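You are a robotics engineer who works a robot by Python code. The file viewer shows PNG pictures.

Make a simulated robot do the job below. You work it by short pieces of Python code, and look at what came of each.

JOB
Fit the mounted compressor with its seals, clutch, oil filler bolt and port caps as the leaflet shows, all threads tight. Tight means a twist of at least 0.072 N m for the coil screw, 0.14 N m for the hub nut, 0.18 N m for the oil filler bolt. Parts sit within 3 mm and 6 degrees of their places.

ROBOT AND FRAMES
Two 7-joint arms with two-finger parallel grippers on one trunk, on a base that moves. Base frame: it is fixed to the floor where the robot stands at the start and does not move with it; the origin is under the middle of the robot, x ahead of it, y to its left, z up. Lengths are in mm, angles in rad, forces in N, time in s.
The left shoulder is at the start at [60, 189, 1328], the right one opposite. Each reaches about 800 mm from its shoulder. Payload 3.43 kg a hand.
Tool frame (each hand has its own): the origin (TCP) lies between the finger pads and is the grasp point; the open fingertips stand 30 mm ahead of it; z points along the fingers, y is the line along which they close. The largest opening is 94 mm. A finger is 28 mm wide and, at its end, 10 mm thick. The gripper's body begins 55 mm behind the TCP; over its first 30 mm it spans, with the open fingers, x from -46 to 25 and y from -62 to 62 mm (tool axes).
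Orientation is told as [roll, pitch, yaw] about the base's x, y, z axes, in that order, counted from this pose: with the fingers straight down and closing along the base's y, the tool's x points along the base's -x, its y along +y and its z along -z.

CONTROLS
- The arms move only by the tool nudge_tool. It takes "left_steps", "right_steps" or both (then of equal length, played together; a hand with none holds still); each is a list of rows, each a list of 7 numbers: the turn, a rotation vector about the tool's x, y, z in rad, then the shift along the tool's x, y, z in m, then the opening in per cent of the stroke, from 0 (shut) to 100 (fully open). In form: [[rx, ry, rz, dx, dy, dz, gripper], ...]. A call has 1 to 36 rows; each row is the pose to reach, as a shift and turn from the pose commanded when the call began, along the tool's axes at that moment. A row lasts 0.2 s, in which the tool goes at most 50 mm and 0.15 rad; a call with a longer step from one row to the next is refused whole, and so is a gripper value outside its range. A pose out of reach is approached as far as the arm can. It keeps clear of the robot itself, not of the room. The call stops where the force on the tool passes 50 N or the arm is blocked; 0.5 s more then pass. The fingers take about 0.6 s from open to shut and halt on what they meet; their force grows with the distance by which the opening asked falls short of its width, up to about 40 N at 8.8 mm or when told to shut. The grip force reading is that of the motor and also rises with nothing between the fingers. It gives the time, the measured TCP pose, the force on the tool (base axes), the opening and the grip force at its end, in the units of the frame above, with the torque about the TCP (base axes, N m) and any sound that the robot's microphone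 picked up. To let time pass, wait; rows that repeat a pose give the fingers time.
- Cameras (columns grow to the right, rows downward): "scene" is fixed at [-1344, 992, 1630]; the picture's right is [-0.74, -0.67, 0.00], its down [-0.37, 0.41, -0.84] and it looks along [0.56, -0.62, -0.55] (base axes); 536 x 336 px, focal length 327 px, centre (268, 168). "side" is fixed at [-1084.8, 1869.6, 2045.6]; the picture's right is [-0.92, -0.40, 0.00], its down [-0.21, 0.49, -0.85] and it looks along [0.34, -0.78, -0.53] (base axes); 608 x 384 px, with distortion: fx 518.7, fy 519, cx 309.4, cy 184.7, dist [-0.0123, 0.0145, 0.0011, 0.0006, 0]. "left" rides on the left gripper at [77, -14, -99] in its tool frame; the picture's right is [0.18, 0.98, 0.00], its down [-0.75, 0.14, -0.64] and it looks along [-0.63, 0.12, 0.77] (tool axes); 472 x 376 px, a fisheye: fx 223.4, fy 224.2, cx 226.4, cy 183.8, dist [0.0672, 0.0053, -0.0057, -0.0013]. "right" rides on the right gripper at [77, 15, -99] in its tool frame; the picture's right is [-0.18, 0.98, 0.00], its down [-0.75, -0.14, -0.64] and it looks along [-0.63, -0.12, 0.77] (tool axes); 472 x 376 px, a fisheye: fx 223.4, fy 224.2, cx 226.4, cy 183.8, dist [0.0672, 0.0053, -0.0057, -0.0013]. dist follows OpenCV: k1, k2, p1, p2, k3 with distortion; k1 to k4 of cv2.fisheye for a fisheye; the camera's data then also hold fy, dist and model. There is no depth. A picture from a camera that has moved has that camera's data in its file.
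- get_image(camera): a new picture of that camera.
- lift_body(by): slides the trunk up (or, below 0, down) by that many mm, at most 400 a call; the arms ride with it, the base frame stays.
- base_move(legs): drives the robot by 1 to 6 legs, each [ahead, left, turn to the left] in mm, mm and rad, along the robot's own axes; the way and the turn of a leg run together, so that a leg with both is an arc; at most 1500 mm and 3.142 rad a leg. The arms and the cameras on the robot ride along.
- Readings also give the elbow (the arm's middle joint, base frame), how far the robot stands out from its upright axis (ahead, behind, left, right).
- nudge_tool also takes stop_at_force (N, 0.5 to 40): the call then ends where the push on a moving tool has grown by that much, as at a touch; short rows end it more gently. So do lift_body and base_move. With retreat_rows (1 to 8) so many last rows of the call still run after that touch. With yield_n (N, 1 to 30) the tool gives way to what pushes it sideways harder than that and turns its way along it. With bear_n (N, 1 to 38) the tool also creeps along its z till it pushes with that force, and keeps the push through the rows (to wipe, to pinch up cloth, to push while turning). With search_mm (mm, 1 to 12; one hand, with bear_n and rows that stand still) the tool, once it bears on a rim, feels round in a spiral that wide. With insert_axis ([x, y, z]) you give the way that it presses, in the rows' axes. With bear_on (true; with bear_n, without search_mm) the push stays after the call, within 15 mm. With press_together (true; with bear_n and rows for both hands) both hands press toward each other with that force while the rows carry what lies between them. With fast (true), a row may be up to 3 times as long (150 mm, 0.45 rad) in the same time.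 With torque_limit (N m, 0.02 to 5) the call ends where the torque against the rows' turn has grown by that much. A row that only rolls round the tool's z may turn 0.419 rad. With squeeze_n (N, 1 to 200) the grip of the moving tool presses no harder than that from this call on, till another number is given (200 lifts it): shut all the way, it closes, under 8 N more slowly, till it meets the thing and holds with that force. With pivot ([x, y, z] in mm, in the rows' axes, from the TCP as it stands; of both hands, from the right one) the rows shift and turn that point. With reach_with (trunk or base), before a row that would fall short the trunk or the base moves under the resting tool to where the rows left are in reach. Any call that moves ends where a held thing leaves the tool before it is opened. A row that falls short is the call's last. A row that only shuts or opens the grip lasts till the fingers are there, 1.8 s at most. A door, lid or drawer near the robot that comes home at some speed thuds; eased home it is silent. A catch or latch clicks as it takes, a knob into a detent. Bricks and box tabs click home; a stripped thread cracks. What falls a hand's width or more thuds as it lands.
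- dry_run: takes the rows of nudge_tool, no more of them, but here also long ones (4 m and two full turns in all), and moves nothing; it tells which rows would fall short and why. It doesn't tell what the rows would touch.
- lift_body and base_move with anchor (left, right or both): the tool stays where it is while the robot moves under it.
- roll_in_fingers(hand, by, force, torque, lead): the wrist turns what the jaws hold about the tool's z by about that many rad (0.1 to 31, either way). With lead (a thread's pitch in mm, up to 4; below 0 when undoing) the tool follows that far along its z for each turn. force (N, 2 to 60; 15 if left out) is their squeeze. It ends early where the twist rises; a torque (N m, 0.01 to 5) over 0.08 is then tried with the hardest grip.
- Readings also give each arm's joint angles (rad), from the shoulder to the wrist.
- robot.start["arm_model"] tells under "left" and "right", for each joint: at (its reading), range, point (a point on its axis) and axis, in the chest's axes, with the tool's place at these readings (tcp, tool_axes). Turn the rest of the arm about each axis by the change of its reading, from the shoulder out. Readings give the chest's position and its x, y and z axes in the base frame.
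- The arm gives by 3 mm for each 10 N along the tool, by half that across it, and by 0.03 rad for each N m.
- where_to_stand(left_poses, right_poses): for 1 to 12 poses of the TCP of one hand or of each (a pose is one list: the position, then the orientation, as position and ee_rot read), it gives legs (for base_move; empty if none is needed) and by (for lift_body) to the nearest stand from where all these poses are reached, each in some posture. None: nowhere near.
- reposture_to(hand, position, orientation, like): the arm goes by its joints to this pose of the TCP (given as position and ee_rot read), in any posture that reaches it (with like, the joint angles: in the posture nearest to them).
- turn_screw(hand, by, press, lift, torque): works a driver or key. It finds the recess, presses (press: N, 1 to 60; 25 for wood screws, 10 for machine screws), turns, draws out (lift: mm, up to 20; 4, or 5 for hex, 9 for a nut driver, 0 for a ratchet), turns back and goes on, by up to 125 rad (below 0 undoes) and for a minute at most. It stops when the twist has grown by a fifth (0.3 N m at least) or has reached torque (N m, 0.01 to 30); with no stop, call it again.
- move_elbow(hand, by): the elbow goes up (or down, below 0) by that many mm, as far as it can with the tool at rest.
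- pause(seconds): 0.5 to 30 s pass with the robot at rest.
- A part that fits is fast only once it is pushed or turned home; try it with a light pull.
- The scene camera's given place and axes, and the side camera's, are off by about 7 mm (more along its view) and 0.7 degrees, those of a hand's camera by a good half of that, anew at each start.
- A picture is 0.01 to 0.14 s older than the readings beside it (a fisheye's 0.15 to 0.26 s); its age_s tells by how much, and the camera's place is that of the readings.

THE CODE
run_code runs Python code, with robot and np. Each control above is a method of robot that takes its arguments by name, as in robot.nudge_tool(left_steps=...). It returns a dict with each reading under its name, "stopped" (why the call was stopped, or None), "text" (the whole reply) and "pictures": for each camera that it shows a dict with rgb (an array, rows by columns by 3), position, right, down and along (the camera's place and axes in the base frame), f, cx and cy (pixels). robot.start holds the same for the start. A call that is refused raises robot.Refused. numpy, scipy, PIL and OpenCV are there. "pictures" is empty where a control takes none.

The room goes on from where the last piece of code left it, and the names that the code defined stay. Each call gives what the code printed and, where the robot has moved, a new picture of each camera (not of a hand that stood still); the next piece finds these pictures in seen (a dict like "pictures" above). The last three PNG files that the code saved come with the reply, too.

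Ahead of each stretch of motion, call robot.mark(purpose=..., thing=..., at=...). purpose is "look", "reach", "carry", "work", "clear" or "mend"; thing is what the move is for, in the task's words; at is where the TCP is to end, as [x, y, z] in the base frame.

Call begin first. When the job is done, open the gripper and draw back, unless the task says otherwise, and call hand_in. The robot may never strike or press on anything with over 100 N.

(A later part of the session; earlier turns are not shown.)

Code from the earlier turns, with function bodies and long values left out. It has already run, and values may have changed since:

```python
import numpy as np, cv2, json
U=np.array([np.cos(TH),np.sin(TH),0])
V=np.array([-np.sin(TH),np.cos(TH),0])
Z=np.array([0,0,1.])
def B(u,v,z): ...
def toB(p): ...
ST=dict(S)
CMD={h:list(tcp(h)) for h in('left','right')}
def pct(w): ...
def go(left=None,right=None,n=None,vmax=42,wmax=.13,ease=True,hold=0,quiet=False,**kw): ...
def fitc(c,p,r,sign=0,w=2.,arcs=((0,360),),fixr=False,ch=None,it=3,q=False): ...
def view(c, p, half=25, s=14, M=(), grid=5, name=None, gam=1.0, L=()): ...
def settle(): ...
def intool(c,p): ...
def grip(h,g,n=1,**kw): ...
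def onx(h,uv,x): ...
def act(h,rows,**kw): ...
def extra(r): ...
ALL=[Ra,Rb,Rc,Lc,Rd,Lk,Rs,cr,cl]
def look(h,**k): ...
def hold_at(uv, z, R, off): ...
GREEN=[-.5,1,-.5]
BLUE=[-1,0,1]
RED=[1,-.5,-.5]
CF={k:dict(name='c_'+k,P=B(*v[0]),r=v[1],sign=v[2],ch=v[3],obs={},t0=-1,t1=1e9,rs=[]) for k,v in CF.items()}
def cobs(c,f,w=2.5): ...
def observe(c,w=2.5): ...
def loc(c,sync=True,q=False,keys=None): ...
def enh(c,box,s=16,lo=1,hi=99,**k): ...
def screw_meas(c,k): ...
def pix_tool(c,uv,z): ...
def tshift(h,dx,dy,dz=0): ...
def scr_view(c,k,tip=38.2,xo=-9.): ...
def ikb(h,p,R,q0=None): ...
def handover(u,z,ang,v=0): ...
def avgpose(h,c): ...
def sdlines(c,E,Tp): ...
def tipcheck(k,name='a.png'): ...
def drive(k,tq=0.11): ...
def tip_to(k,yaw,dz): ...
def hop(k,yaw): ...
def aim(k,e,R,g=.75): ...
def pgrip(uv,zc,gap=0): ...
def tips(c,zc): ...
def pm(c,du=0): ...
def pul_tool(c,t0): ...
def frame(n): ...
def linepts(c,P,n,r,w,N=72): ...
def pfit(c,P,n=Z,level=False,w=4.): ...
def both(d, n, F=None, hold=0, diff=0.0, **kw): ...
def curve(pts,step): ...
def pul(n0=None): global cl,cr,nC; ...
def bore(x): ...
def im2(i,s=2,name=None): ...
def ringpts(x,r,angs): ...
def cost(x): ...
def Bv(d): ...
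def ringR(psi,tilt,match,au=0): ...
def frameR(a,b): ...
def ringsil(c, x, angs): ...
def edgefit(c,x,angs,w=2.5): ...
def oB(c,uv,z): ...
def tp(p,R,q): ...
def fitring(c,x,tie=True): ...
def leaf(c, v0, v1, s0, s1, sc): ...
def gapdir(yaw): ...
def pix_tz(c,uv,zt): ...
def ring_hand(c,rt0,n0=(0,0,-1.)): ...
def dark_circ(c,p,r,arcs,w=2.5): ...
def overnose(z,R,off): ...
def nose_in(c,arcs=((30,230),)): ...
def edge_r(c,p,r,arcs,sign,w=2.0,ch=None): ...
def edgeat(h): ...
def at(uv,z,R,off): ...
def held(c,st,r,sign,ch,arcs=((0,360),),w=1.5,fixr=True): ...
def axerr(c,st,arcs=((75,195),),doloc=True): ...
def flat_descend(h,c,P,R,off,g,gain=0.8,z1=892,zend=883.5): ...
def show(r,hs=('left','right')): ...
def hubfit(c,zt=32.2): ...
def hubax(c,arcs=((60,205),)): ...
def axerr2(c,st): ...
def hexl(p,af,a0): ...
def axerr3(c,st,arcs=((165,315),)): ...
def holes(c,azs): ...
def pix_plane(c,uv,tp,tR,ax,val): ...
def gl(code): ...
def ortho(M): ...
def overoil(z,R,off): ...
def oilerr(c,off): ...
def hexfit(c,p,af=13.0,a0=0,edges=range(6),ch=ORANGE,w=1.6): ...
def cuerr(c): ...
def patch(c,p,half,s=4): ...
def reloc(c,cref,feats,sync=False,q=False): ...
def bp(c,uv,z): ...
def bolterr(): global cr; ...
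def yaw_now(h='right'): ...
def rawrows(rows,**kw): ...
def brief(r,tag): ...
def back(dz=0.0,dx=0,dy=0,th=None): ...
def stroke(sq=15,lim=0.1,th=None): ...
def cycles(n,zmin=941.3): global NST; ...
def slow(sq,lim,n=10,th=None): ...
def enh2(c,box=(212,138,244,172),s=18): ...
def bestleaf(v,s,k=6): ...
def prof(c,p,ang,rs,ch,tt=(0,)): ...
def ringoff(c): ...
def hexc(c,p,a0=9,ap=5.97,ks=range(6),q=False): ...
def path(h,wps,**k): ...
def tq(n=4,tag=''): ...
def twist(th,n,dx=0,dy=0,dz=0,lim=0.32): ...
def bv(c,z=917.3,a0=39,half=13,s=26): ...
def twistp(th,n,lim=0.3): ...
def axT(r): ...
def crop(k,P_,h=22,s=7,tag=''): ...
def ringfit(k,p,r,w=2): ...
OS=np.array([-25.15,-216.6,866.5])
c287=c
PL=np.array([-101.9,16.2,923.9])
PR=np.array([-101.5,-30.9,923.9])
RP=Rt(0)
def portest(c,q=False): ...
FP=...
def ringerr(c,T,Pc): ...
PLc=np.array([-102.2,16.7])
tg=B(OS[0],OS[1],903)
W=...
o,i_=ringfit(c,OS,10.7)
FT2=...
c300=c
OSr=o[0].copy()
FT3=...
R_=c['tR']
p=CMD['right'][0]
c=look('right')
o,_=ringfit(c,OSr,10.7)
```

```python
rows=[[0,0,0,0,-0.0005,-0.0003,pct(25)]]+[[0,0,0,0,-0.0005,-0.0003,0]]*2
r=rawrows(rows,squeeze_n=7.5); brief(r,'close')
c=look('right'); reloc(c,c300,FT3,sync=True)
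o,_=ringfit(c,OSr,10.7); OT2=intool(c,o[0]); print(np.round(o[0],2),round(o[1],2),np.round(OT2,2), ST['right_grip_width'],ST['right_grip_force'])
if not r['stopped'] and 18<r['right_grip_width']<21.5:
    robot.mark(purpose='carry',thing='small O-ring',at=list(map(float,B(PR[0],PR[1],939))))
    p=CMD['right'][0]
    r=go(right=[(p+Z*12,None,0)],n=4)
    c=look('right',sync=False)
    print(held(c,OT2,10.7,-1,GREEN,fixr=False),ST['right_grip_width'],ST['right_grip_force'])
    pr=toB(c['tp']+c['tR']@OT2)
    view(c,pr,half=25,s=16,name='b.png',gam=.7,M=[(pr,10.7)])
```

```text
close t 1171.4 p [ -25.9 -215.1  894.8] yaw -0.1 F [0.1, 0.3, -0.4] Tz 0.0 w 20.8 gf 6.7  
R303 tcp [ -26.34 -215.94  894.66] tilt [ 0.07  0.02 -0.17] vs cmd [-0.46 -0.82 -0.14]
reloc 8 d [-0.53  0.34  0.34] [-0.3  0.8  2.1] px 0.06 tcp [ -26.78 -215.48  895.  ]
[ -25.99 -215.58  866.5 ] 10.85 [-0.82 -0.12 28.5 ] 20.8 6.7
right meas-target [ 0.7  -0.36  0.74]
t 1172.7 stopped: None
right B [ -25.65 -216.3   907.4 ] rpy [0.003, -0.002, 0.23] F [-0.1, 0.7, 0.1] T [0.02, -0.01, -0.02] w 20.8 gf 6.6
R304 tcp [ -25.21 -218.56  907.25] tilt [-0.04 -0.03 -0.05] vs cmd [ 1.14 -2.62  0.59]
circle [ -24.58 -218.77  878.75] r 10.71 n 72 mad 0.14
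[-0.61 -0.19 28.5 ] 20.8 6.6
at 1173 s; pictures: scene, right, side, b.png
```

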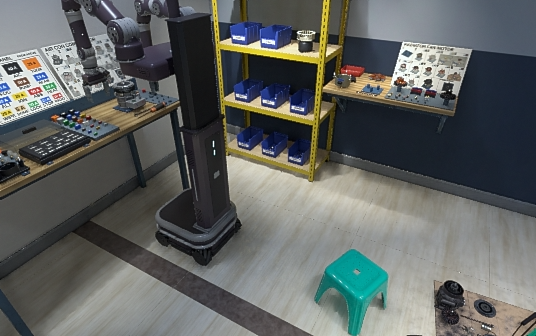

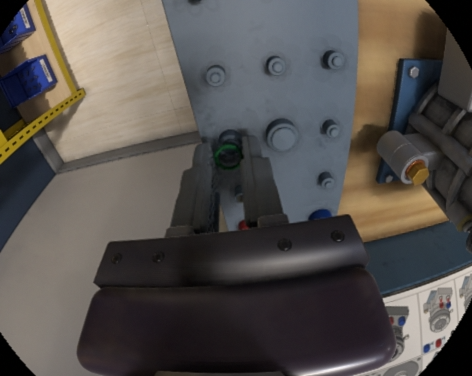

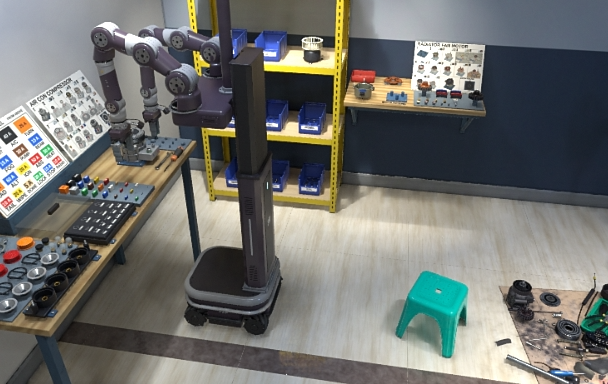

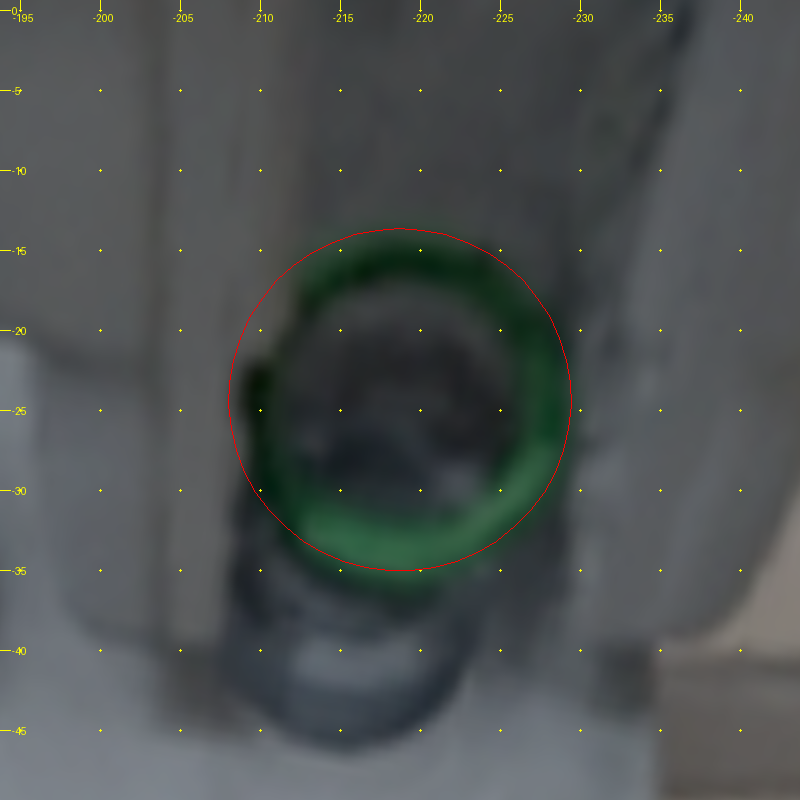

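```python
CF.pop('oS',None)
OT2=np.array([-0.62,-0.15,28.5]); PRc=np.array([-102.2,-29.95])
tg=at(PRc+np.array([-0.7,0]),958.3,RP,OT2[:2])
W=[(B(-50,-195,933),RP,0),(B(-98,-120,960),RP,0),(B(-108,-55,966),RP,0),(tg+Z*4-U*1.5-V*4,RP,0),(tg,RP,0)]
r=go(right=W,n=13)
settle(); c=look('right')
FP2=[((-102.3,16.6,918),15)]+FP[1:4]+FP[6:]
reloc(c,c299 if 'c299' in globals() else ALL[-6] if ALL[-6]['name']=='R300' else [k for k in ALL if k['name']=='R299'][0],FP2,sync=True) if False else None
c299=[k for k in ALL if k['name']=='R299'][0]
reloc(c,c299,FP2,sync=True); im2(-1,2,'a.png')
pr=toB(c['tp']+c['tR']@OT2)
print(held(c,OT2,10.7,-1,GREEN,fixr=False),ST['right_grip_width'],ST['right_grip_force'])
a=fitc(c,(*PRc,923.9),4.72,sign=1,arcs=((-75,75),),fixr=True,w=1.8); b=fitc(c,(*PRc,908.8),7.5,sign=1,arcs=((130,235),),w=1.8,fixr=True); d=fitc(c,(*PLc,923.9),7.25,sign=1,fixr=True); print(pr)
view(c,PR,half=20,s=22,name='b.png',gam=.7,M=[(pr,10.7),((*PRc,923.9),4.72),((*PRc,908.8),7.5)])
```

```text
right meas-target [0.6  1.72 2.8 ]
t 1175.7 stopped: None
right B [-102.92  -28.08  961.1 ] rpy [0.001, -0.002, 0.23] F [0.0, 0.0, 0.1] T [0.01, 0.0, -0.04] w 20.8 gf 6.7
R305 tcp [-103.67  -29.03  959.5 ] tilt [ 0.07 -0.01 -0.1 ] vs cmd [-0.15  0.77  1.2 ]
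reloc 2 d [0.18 0.56 0.07] [ 0.2 -0.7 -1.1] px 0.09 tcp [-103.37  -28.53  959.57]
circle [-103.11  -28.69  931.07] r 10.36 n 72 mad 0.13
[-0.24 -0.19 28.5 ] 20.8 6.7
circle [-101.44  -30.12  923.9 ] r 4.72 n 30 mad 0.10
circle [-101.75  -30.26  908.8 ] r 7.50 n 21 mad 0.10
circle [-102.34   16.63  923.9 ] r 7.25 n 72 mad 0.10
[-102.72  -28.64  931.07]
at 1176 s; pictures: scene, right, side, a.png, b.png
```

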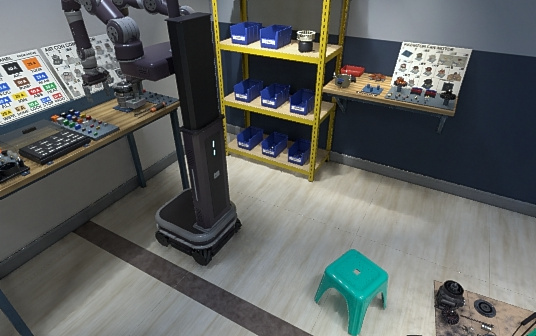

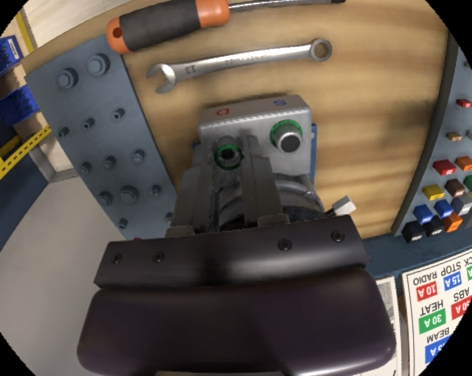

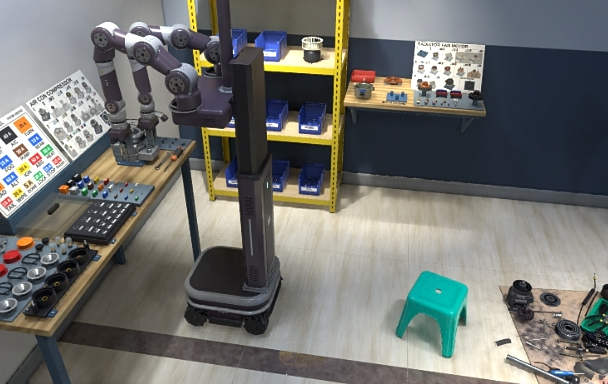

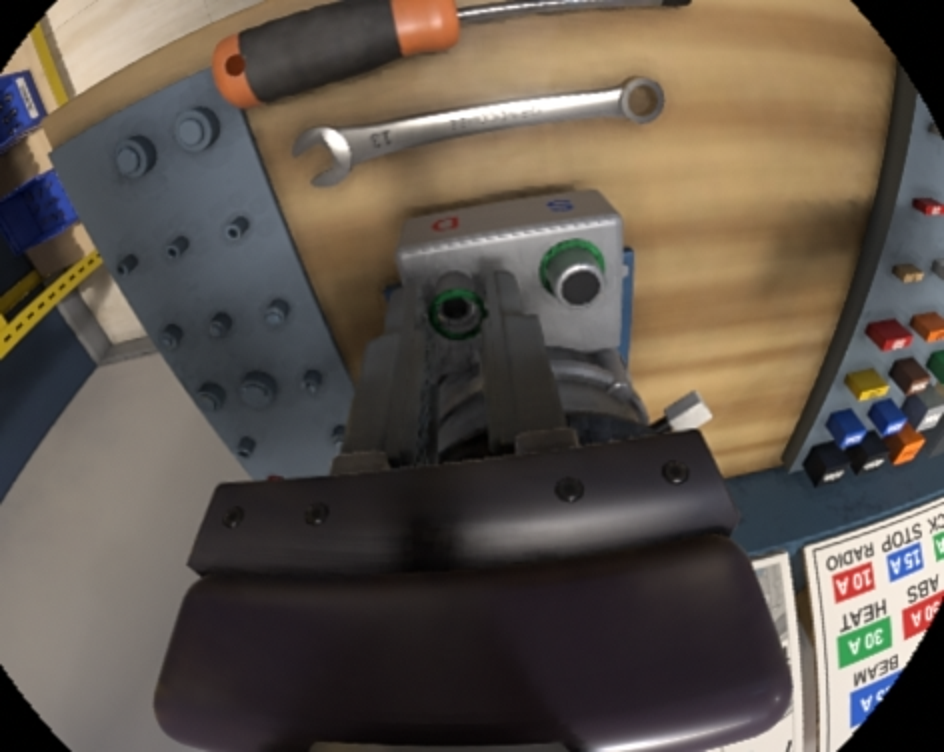

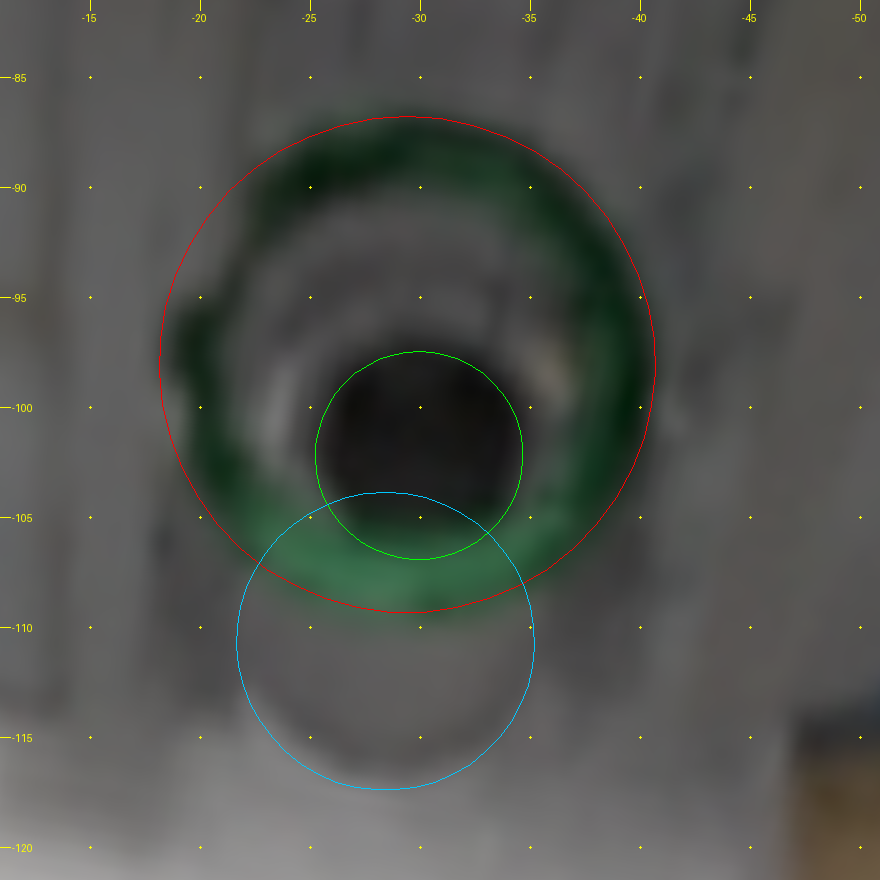

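```python
c305=c; PRc=np.array([-101.75,-30.2]); OT2=np.array([-0.35,-0.15,28.5])
FP3=[((-102.3,16.6,918),15),((-155.3,64.5,857),13),((-154,-84,854),13),((-183,-137,866),10),((-119,-31,892),8),((-119,16,892),8),((-200,-12,862),12),((-140,-137,866),7)]
e,pr=ringerr(c,OT2,PRc); p=CMD['right'][0]
r=go(right=[(p+Bv((*(0.7*e),-3.8)),None,0)],n=3)
settle(); c=look('right'); reloc(c,c305,FP3,sync=True)
print(held(c,OT2,10.6,-1,GREEN)); print(ringerr(c,OT2,PRc)); a=fitc(c,(*PRc,923.9),4.72,sign=1,fixr=True)
view(c,PR,half=20,s=22,name='b.png',gam=.7,M=[(toB(c['tp']+c['tR']@OT2),10.6),((*PRc,923.9),4.72),((*PRc,908.8),7.5)])
```

```text
right meas-target [ 1.93  1.15 -0.3 ]
t 1177.0 stopped: None
right B [-100.87  -28.97  955.4 ] rpy [0.002, 0.0, 0.231] F [0.2, -0.3, -0.4] T [0.01, 0.02, 0.01] w 20.8 gf 6.7
R306 tcp [-100.96  -30.9   955.25] tilt [ 0.03 -0.05 -0.07] vs cmd [ 1.84 -0.79 -0.45]
reloc 8 d [-0.17  0.98 -0.47] [ 1.2  0.5 -1. ] px 1.02 tcp [-100.9   -29.91  954.78]
circle [-100.44  -30.05  926.28] r 10.60 n 72 mad 0.14
[-0.44 -0.19 28.5 ]
(array([-1.22, -0.19]), array([-100.53,  -30.01,  926.28]))
circle [-101.68  -30.09  923.9 ] r 4.72 n 72 mad 0.10
at 1178 s; pictures: scene, right, side, b.png
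```

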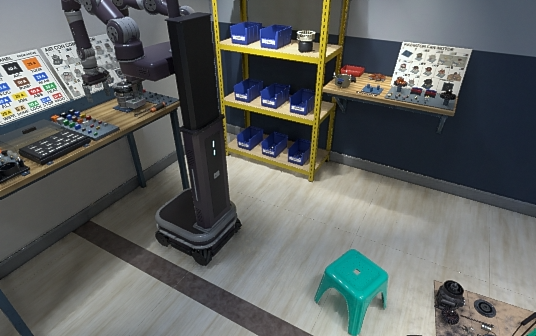

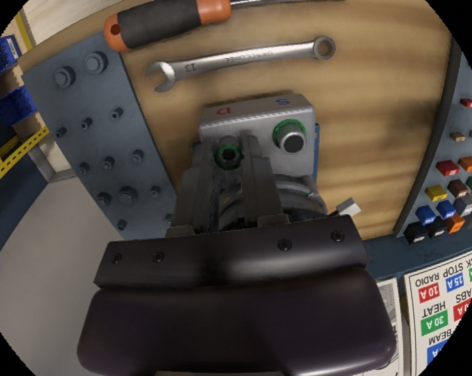

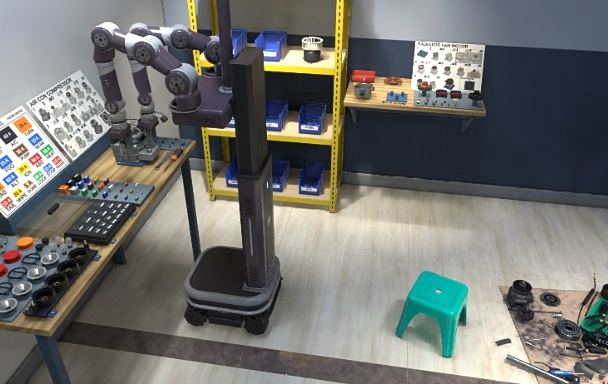

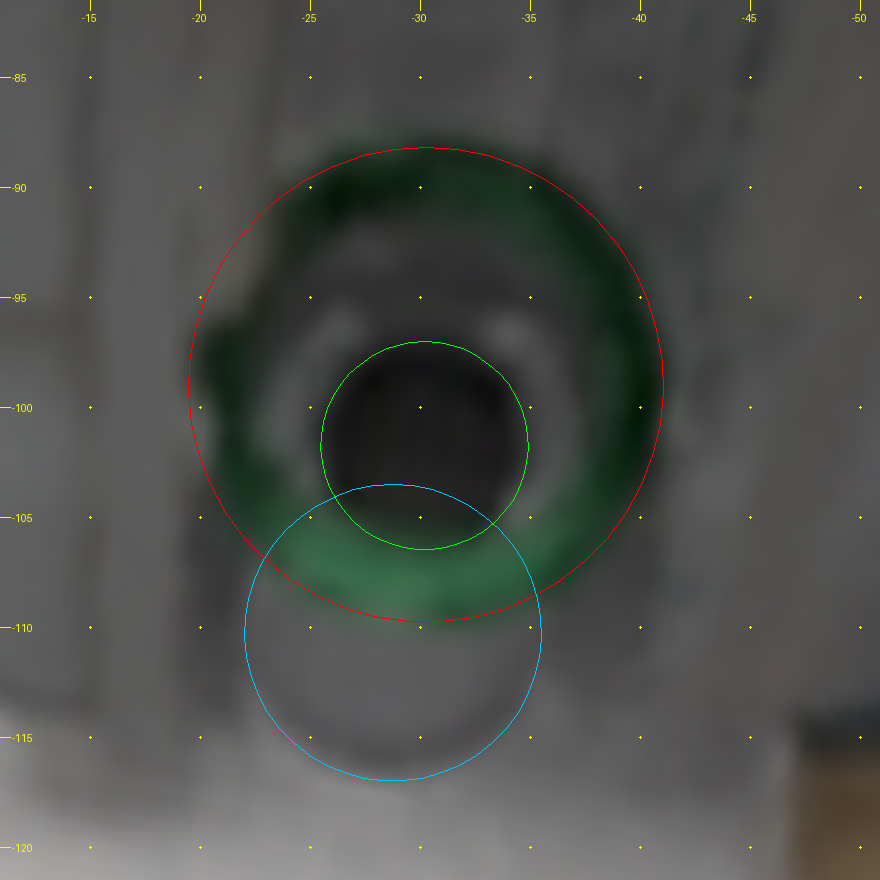

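```python
FP3=[f for f in FP3 if f[0]!=(-119,-31,892)]
reloc(c,c305,FP3,sync=True); OT2=np.array([-0.42,-0.17,28.5])
e,pr=ringerr(c,OT2,PRc); p=CMD['right'][0]; print(e)
r=go(right=[(p+Bv((*(0.8*e),-0.7)),None,0)],n=2)
settle(); c=look('right'); reloc(c,c305,FP3,sync=True)
print(held(c,OT2,10.6,-1,GREEN)); print(ringerr(c,OT2,PRc)); a=fitc(c,(*PRc,923.9),4.72,sign=1,fixr=True)
```

```text
reloc 7 d [-0.14  0.97 -0.46] [ 1.4  0.8 -1.4] px 1.11 tcp [-100.88  -29.93  954.79]
[-1.3  -0.16]
right meas-target [0.29 1.95 0.95]
t 1178.1 stopped: None
right B [-101.72  -29.08  955.5 ] rpy [0.001, -0.001, 0.232] F [-0.2, 0.1, -0.8] T [-0.02, 0.0, -0.01] w 20.8 gf 6.5
R307 tcp [-102.71  -29.7   954.9 ] tilt [ 0.05 -0.01 -0.02] vs cmd [-0.7   1.34  0.34]
reloc 7 d [-0.09  0.46 -0.59] [-1.1 -0.2 -1.7] px 0.85 tcp [-102.69  -29.23  954.31]
circle [-102.2   -29.43  925.81] r 10.60 n 72 mad 0.19
[-0.49 -0.2  28.5 ]
(array([ 0.52, -0.79]), array([-102.27,  -29.41,  925.81]))
circle [-101.71  -29.61  923.9 ] r 4.72 n 72 mad 0.15
at 1179 s; pictures: scene, side
```

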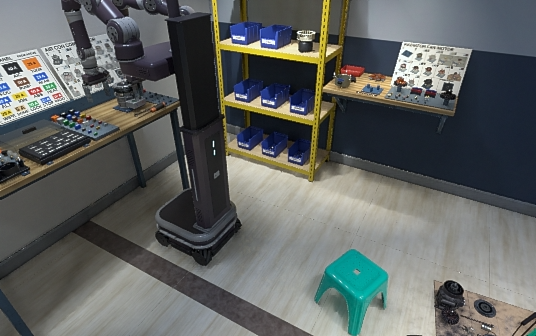

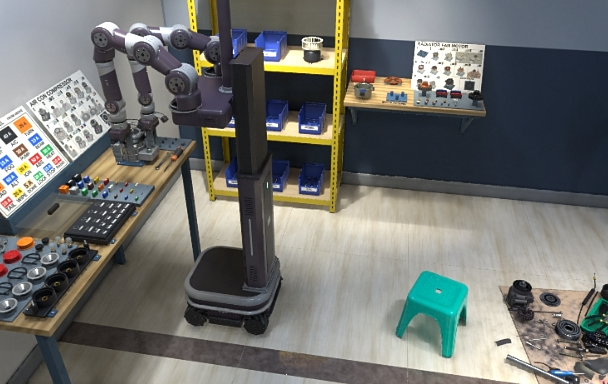

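```python
p=CMD['right'][0]; t1=p+Bv((0.35,-0.2,-0.8)); tg=t1.copy(); tg[2]=936.5
r=go(right=[(t1,None,0),(tg,None,0)],n=19,ease=False,stop_at_force=4)
r=settle(); print(r['right_mean force']); c=look('right')
FP4=[f for f in FP3 if f[0][0] not in(-200,-155.3)]
reloc(c,c305,FP4,sync=True)
pr=toB(c['tp']+c['tR']@OT2); print(pr)
print(held(c,OT2,10.6,-1,GREEN,arcs=((110,250),))); a=fitc(c,(*PRc,923.9),4.72,sign=1,fixr=True)
view(c,pr,half=20,s=22,name='b.png',gam=.7,M=[(pr,10.6),((*PRc,923.9),4.72)])
```

```text
t 1182.7 stopped: stopped in row 18 (right hand): the force on the tool changed by as much as was asked; the commanded pose now lies on the row's line, as far along as the tool got
right B [-103.2   -29.24  940.6 ] rpy [0.001, -0.001, 0.232] F [-0.1, 0.1, -0.8] T [-0.04, -0.04, -0.01] w 20.8 gf 6.7
[0.42, -0.02, -0.17]
R308 tcp [-101.83  -29.55  940.07] tilt [ 0.1  -0.15 -0.02] vs cmd [ 1.36 -0.3  -0.53]
reloc 5 d [-0.37 -0.59 -0.87] [ 0.2 -0.4  0.2] px 0.48 tcp [-102.33  -30.04  939.21]
[-101.82  -30.15  910.71]
circle [-102.16  -29.94  910.71] r 10.60 n 28 mad 0.10
[-0.08  0.05 28.5 ]
circle [-102.16  -30.27  923.9 ] r 4.72 n 72 mad 0.09
at 1183 s; pictures: scene, right, side, b.png
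```

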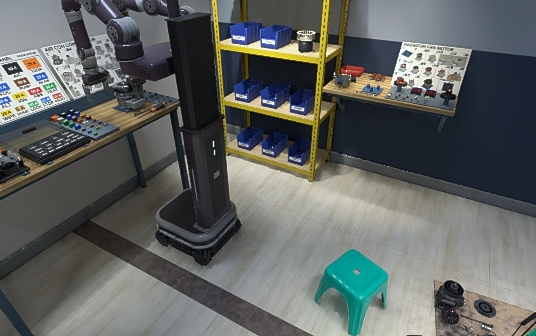

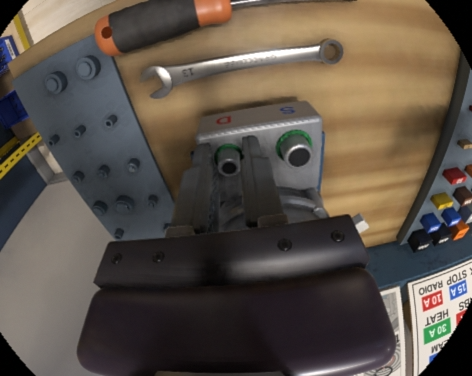

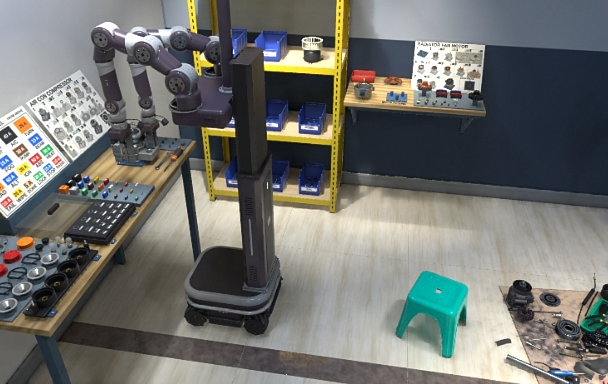

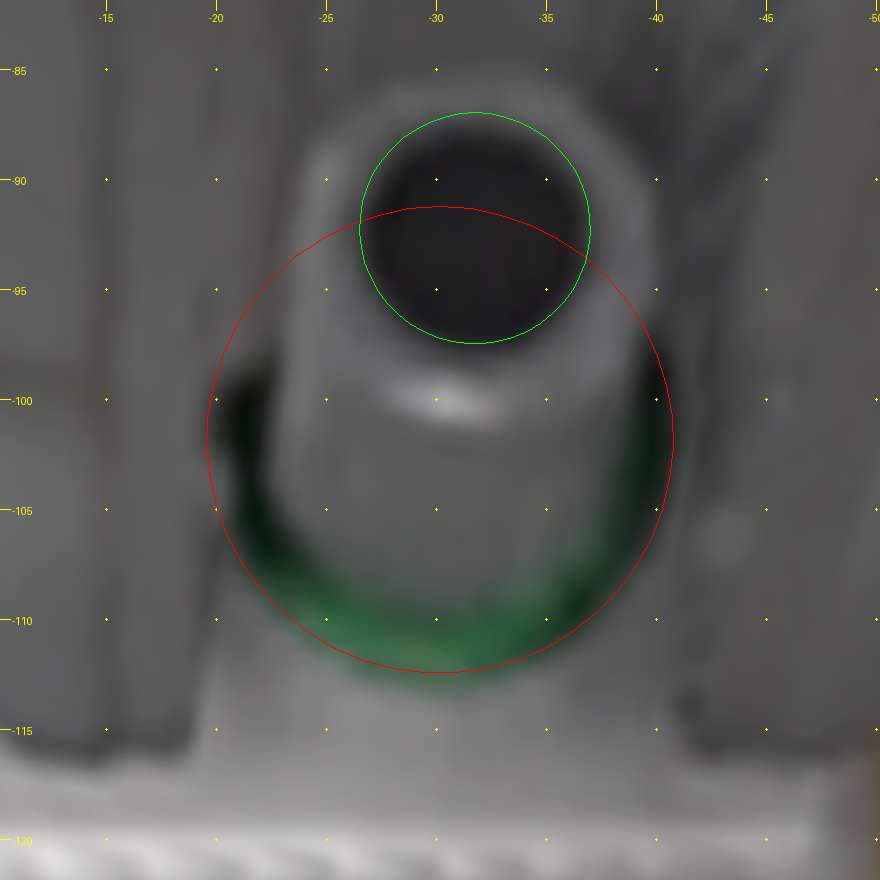

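```python
c308=c
robot.mark(purpose='clear',thing='small O-ring',at=list(map(float,B(-103,-30,963))))
r=rawrows([[0,0,0,0,0,-0.0003,pct(24.5)],[0,0,0,0,0,-0.0006,pct(27)],[0,0,0,0,0,-0.008,pct(27)],[0,0,0,0.0005,0,-0.018,pct(27)],[0,0,0,0.002,0,-0.025,pct(27)]]); brief(r,'up')
c=look('right'); reloc(c,c305,FP4,sync=True); c309=c
fitc(c,(*PRc,910.1),10.6,sign=-1,ch=GREEN,arcs=((100,260),),fixr=True); a=fitc(c,(*PRc,923.9),4.72,sign=1,fixr=True)
view(c,(-102,-8,910.1),half=42,s=11,name='b.png',gam=.7,M=[((*PRc,910.1),10.6),((*PLc,910.1),13.1)])
CB=np.array([84,-135.5,873.]); CR=np.array([80.5,-214,873.])
for i in (104,106,179,180,199,200,203):
    k=ALL[i]
    try:
        f=fitc(k,CB,12.5,sign=-1,ch=BLUE,w=3,q=True); g=fitc(k,CR,10.5,sign=-1,ch=RED,w=3,q=True); print(k['name'],np.round(f[0],1),round(f[1],1),np.round(g[0],1),round(g[1],1))
    except Exception as e: print(i,'x')
```

```text
up t 1184.8 p [-104.8  -29.3  964. ] yaw -0.1 F [0.0, -0.3, -0.1] Tz -0.02 w 26.9 gf 0.1  
R309 tcp [-105.5   -31.18  963.43] tilt [ 0.    0.05 -0.08] vs cmd [-0.66 -1.91 -0.57]
reloc 5 d [-0.03  0.93 -0.16] [-0.2  0.1 -1.9] px 0.40 tcp [-105.32  -30.27  963.27]
circle [-101.55  -29.8   910.1 ] r 10.60 n 32 mad 0.07
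circle [-101.96  -30.18  923.9 ] r 4.72 n 72 mad 0.09
R146 [  83.6 -134.7  873. ] 13.3 [  79.7 -213.3  873. ] 10.7
R148 [  84.2 -133.6  873. ] 13.3 [  80.4 -212.4  873. ] 10.8
R221 [  82.3 -136.6  873. ] 13.2 [  78.5 -215.7  873. ] 10.6
R222 [  82.  -136.5  873. ] 13.2 [  78.1 -215.7  873. ] 10.6
R242 [  82.8 -137.5  873. ] 13.1 [  77.1 -215.6  873. ] 12.5
R243 [  83.7 -136.3  873. ] 12.6 [  78.2 -216.4  873. ] 11.5
203 x
at 1185 s; pictures: scene, right, side, b.png
```

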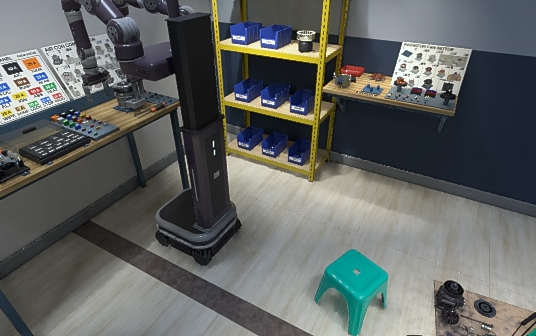

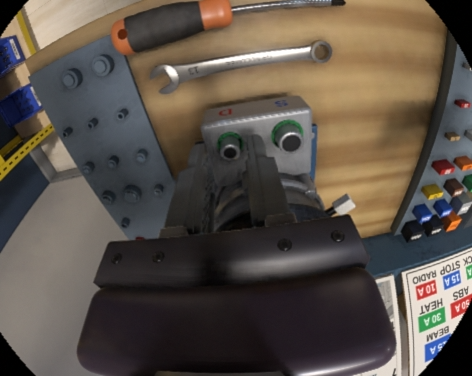

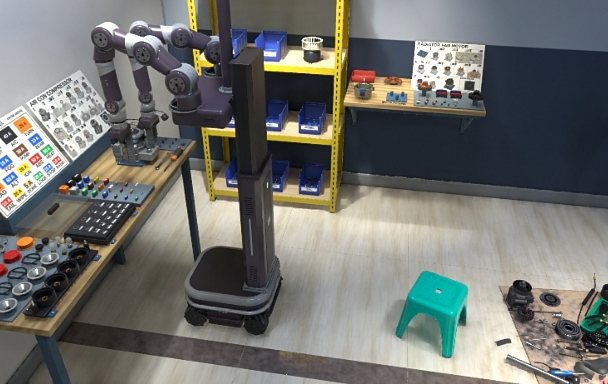

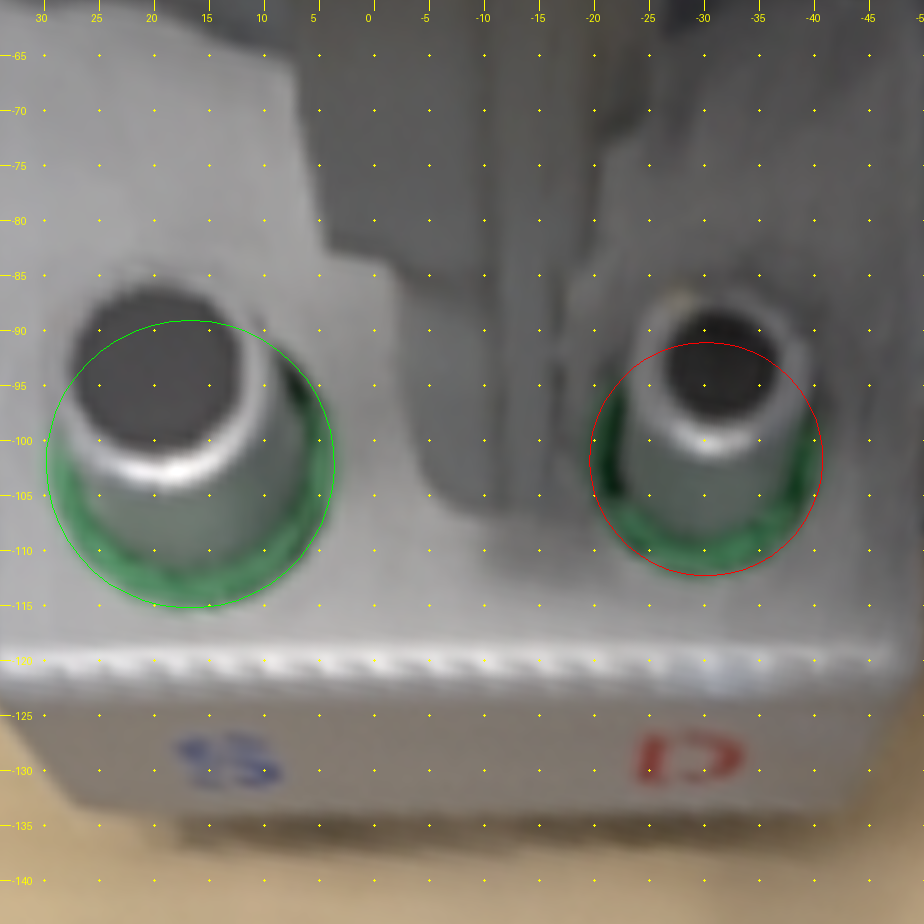

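```python
CB=np.array([83,-135.5,873.]); CR=np.array([79.3,-214.3,873.])
tg=B(CB[0],CB[1],909)
robot.mark(purpose='reach',thing='blue port cap',at=list(map(float,B(CB[0],CB[1],892))))
W=[(B(-108,-78,969),RP,pct(30)),(B(-65,-138,962),RP,pct(34)),(B(25,-143,942),RP,pct(36)),(tg+Z*9-U*6,RP,pct(36)),(tg,RP,pct(36))]
r=go(right=W,n=14)
settle(); c=look('right'); im2(-1,2,'a.png'); c310=c
f=fitc(c,CB,12.8,sign=-1,ch=BLUE,w=3,arcs=((-80,80),)); print(intool(c,f[0]))
g=fitc(c,(CB[0],CB[1],855.6),12.8,sign=-1,ch=BLUE,w=3,arcs=((110,250),))
view(c,CB,half=30,s=14,name='b.png',gam=.7,M=[(f[0],f[1]),((f[0][0],f[0][1],855.6),f[1])])
```

```text
right meas-target [2.3  1.69 1.  ]
t 1187.9 stopped: None
right B [  85.3  -133.81  910.  ] rpy [0.0, 0.005, 0.234] F [0.1, 0.3, 0.6] T [0.03, 0.01, 0.02] w 36.0 gf 0.2
R310 tcp [  84.33 -134.04  910.1 ] tilt [0.04 0.21 0.11] vs cmd [1.33 1.46 1.1 ]
circle [  83.45 -134.68  873.  ] r 13.10 n 32 mad 0.09
[ 0.75 -0.66 37.11]
circle [  83.77 -134.37  855.6 ] r 12.49 n 28 mad 0.09
at 1188 s; pictures: scene, right, side, a.png, b.png
```

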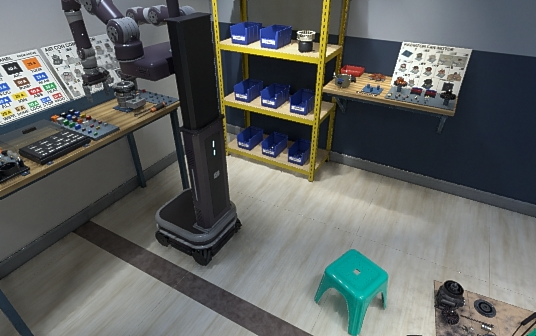

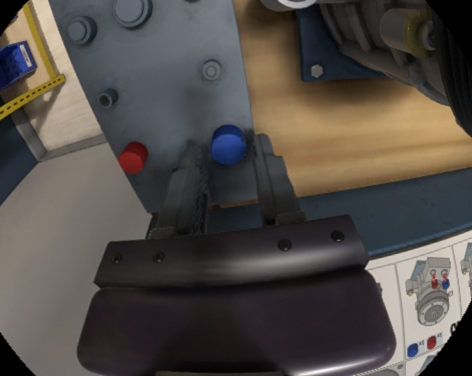

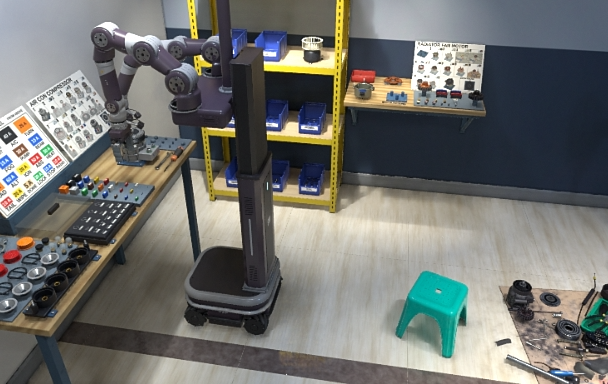

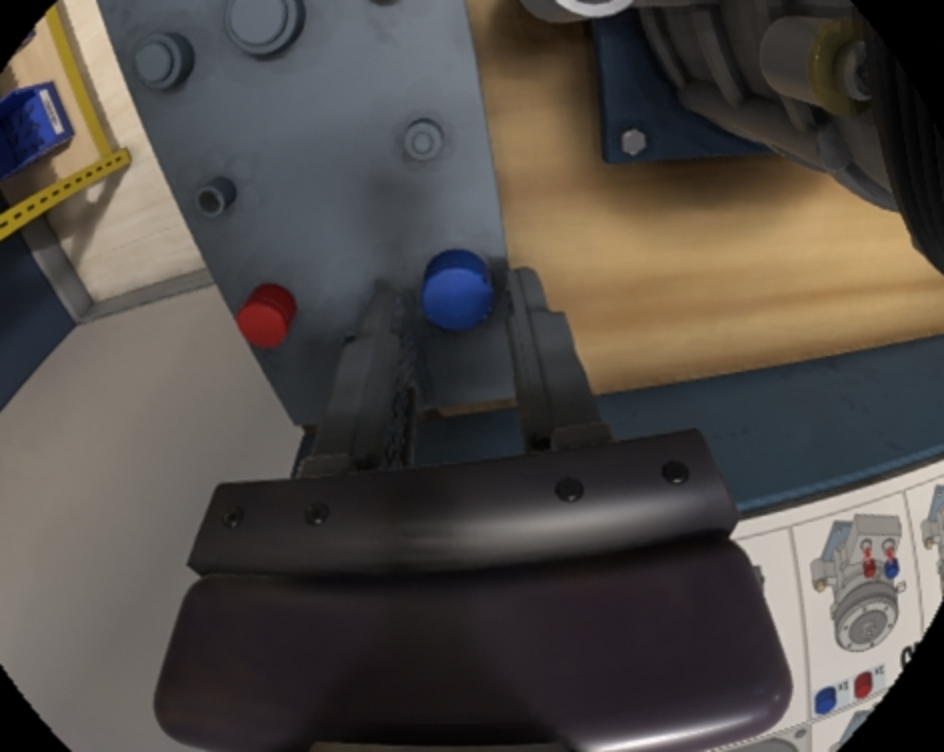

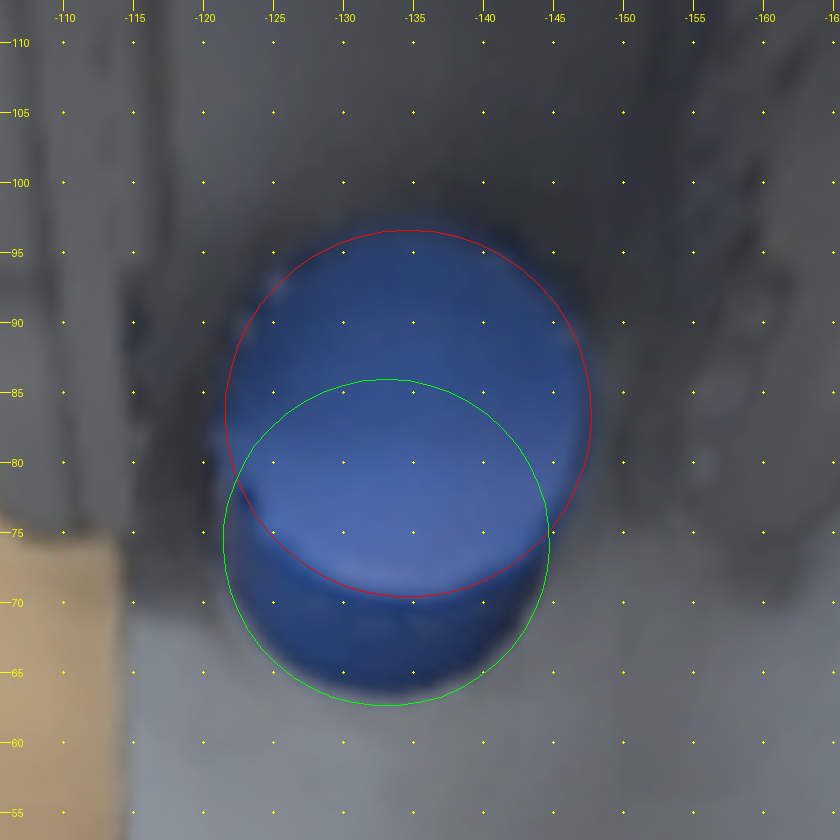

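```python
CBr=np.array([83.6,-134.55,873.])
FC=[((27.5,-136.5,866),8),((27.8,-216.2,866),9),((79.3,-214.3,868),14),((-25.15,-216.6,866),12),((37,-64,860),7),((-25.5,-176.4,866),12)]
p=CMD['right'][0]
tg=p+Bv((-0.5,-0.4,0)); tg[2]=891.5
r=go(right=[(tg,RP,pct(33))],n=5,stop_at_force=4)
settle(); c=look('right'); reloc(c,c310,FC,sync=True)
f=fitc(c,CBr,13.1,sign=-1,ch=BLUE,w=2,arcs=((-80,80),),fixr=True); print(intool(c,f[0]))
```

```text
right meas-target [ 0.71 -0.42 -0.9 ]
t 1189.9 stopped: None
right B [  84.54 -134.87  890.6 ] rpy [0.002, 0.002, 0.231] F [0.1, 1.3, 0.2] T [0.05, 0.04, 0.0] w 33.1 gf 0.1
R311 tcp [  83.45 -136.14  890.47] tilt [0.33 0.19 0.08] vs cmd [-0.38 -1.7  -1.03]
reloc 6 d [ 1.14  0.72 -0.36] [-7.8 -4.9 -2.1] px 1.16 tcp [  84.72 -135.71  890.11]
circle [  83.41 -134.6   873.  ] r 13.10 n 32 mad 0.12
[ 1.31  1.16 17.11]
at 1190 s; pictures: scene, right, side
```

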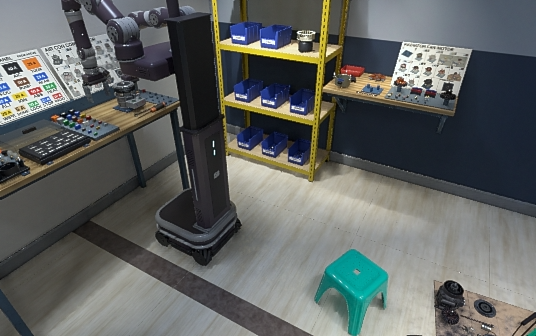

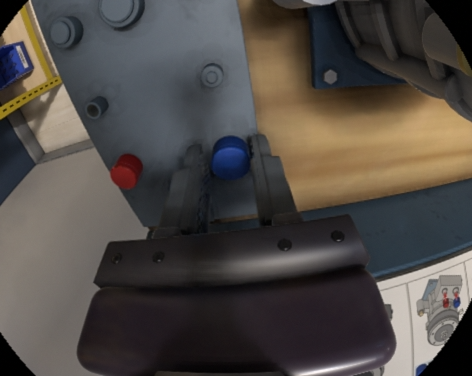

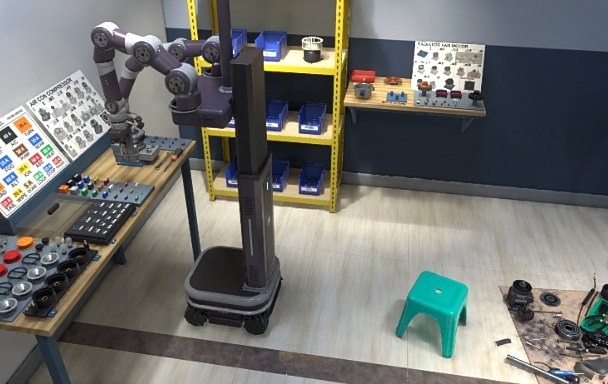

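```python
rows=[[0,0,0,0.0004,0.0009,0,pct(29.5)]]*2+[[0,0,0,0.0004,0.0009,0,0]]*2
r=rawrows(rows,squeeze_n=24); brief(r,'close')
c=look('right'); reloc(c,c310,FC[:2]+FC[4:5],sync=True); c312=c
f=fitc(c,CBr,13.1,sign=-1,ch=BLUE,w=2,arcs=((-65,65),),fixr=True); CT1=intool(c,f[0]); print(CT1)
g=fitc(c,(*CBr[:2],855.6),12.5,sign=-1,ch=BLUE,w=2,arcs=((120,240),),fixr=True); CB1=intool(c,g[0]); print(CB1)
if not r['stopped'] and 22<r['right_grip_width']<27:
    robot.mark(purpose='carry',thing='blue port cap',at=list(map(float,B(PL[0],PL[1],946))))
    p=CMD['right'][0]
    r=go(right=[(p+Z*20,None,0)],n=4,stop_at_force=8)
    c=look('right',sync=False)
    print(held(c,CT1,13.1,-1,BLUE,arcs=((-65,65),)),held(c,CB1,12.5,-1,BLUE,arcs=((120,240),)),ST['right_grip_width'],ST['right_grip_force'])
    im2(-1,2,'a.png')
```

```text
close t 1191.7 p [  83.1 -134.1  890.1] yaw -0.1 F [0.3, -0.1, 0.4] Tz -0.02 w 25.6 gf 22.1  
R312 tcp [  83.48 -134.66  890.49] tilt [-0.05 -0.43  0.04] vs cmd [ 0.4  -0.55  0.39]
reloc 3 d [ 0.79  0.07 -0.63] [-1.8 -0.1  0.5] px 0.08 tcp [  84.26 -134.77  889.85]
circle [  83.67 -134.82  873.  ] r 13.10 n 26 mad 0.13
[ 0.71 -0.01 16.85]
circle [  84.36 -134.95  855.6 ] r 12.50 n 24 mad 0.18
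[ 0.14 -0.09 34.25]
right meas-target [-0.39  1.88  2.11]
t 1193.0 stopped: None
right B [  83.08 -132.77  912.6 ] rpy [-0.002, -0.007, 0.231] F [-0.3, 0.2, 1.0] T [0.0, -0.01, -0.01] w 25.6 gf 21.8
R313 tcp [  83.21 -134.26  912.43] tilt [-0.09 -0.45  0.1 ] vs cmd [-0.27  0.4   1.94]
circle [  82.77 -134.08  895.57] r 13.10 n 26 mad 0.23
circle [  82.97 -134.4   878.17] r 12.50 n 24 mad 0.10
[ 0.57  0.2  16.85] [ 0.5  -0.08 34.25] 25.6 21.8
at 1193 s; pictures: scene, right, side, a.png
```

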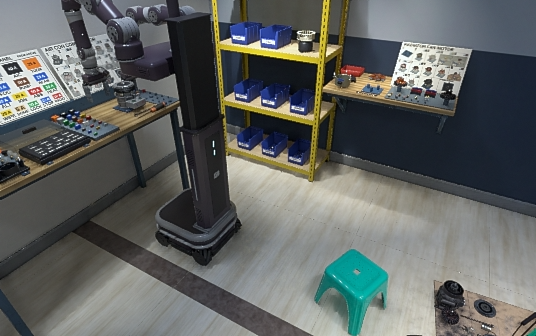

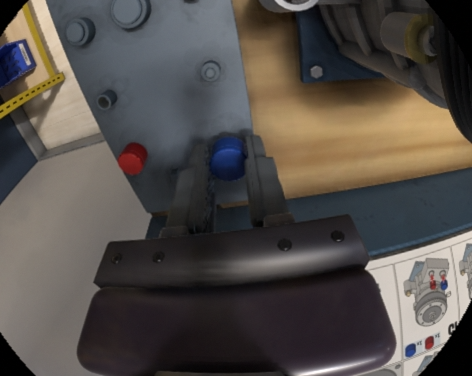

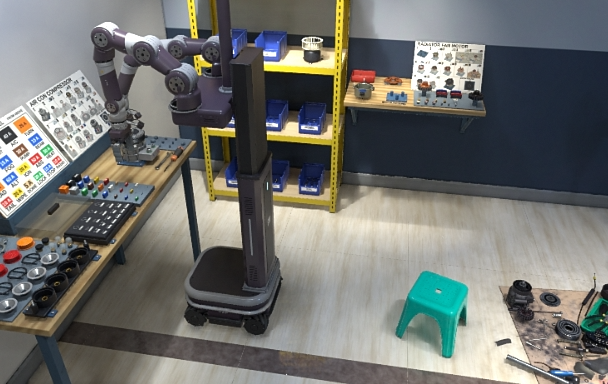

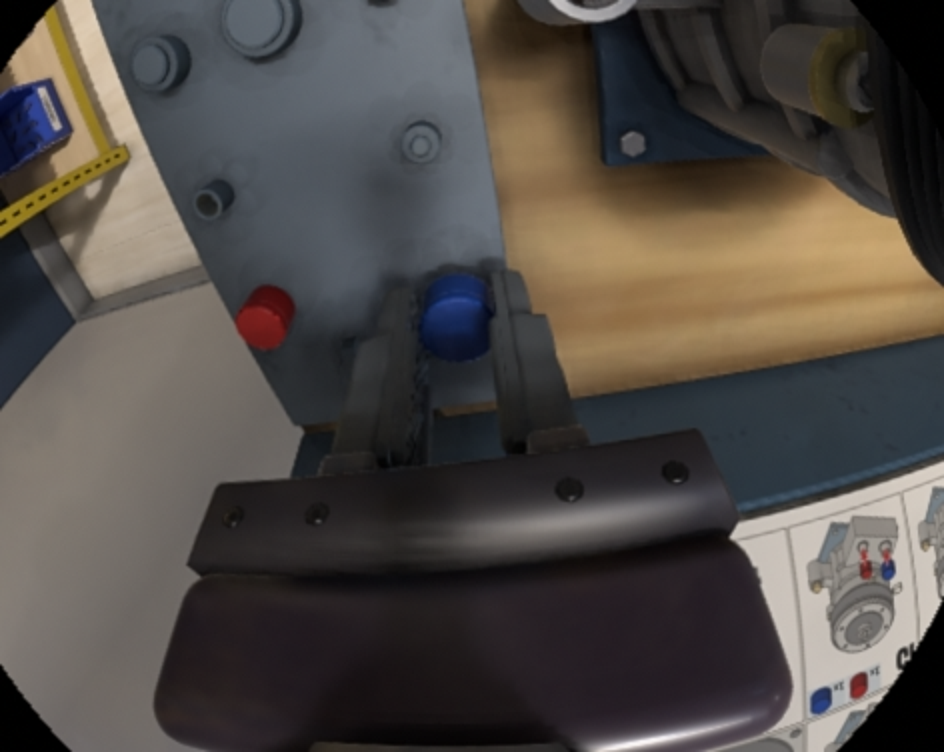

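```python
CB1=np.array([0.55,0.0,34.25]); CT1=np.array([0.6,0.05,16.85])
PLc=np.array([-102.35,16.65])
tg=at(PLc+np.array([-0.7,-0.5]),962,RP,CB1[:2])
W=[(B(35,-143,942),RP,0),(B(-62,-137,966),RP,0),(B(-110,-72,975),RP,0),(B(-110,-8,974),RP,0),(tg+Z*4-U*1-V*2,RP,0),(tg,RP,0)]
r=go(right=W,n=16)
settle(); c=look('right'); im2(-1,2,'a.png')
FP5=[((-154,-84,854),13),((-183,-137,866),10),((-69.1,52.5,860),6),((-140,-137,866),7),((-155.3,64.5,857),13),((-101.8,-30,921),8),((-119,-31,892),8),((-119,16,892),8)]
reloc(c,c299,FP5,sync=True)
print(held(c,CT1,13.1,-1,BLUE,arcs=((-65,65),)),held(c,CB1,12.5,-1,BLUE,arcs=((120,240),)),ST['right_grip_width'])
print(ringerr(c,CB1,PLc))
fitc(c,(*PLc,910.1),13.15,sign=-1,ch=GREEN,arcs=((130,230),),fixr=True); fitc(c,(*PRc,923.9),4.72,sign=1,fixr=True)
view(c,PL,half=24,s=18,name='b.png',gam=.7,M=[(toB(c['tp']+c['tR']@CB1),12.5),((*PLc,923.9),10),((*PLc,910.1),13.15)])
```

```text
right meas-target [-0.08  0.7   0.7 ]
t 1196.8 stopped: None
right B [-102.58   16.85  962.7 ] rpy [0.002, 0.001, 0.233] F [1.1, 0.2, 0.7] T [-0.02, -0.01, 0.0] w 25.6 gf 22.0
R314 tcp [-100.42   16.81  962.29] tilt [0.19 0.12 0.06] vs cmd [2.08 0.66 0.29]
reloc 8 d [-1.23 -0.37  0.78] [-0.5 -0.1 -0.2] px 0.40 tcp [-101.7    16.74  963.07]
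circle [-102.73   16.82  946.22] r 13.10 n 26 mad 0.33
circle [-102.13   16.84  928.82] r 12.50 n 24 mad 0.09
[ 0.99  0.03 16.85] [ 0.35  0.01 34.25] 25.6
(array([-0.02, -0.18]), array([-102.33,   16.83,  928.82]))
circle [-102.11   17.04  910.1 ] r 13.15 n 20 mad 0.13
circle [-102.2   -29.78  923.9 ] r 4.72 n 72 mad 0.09
at 1197 s; pictures: scene, right, side, a.png, b.png
```

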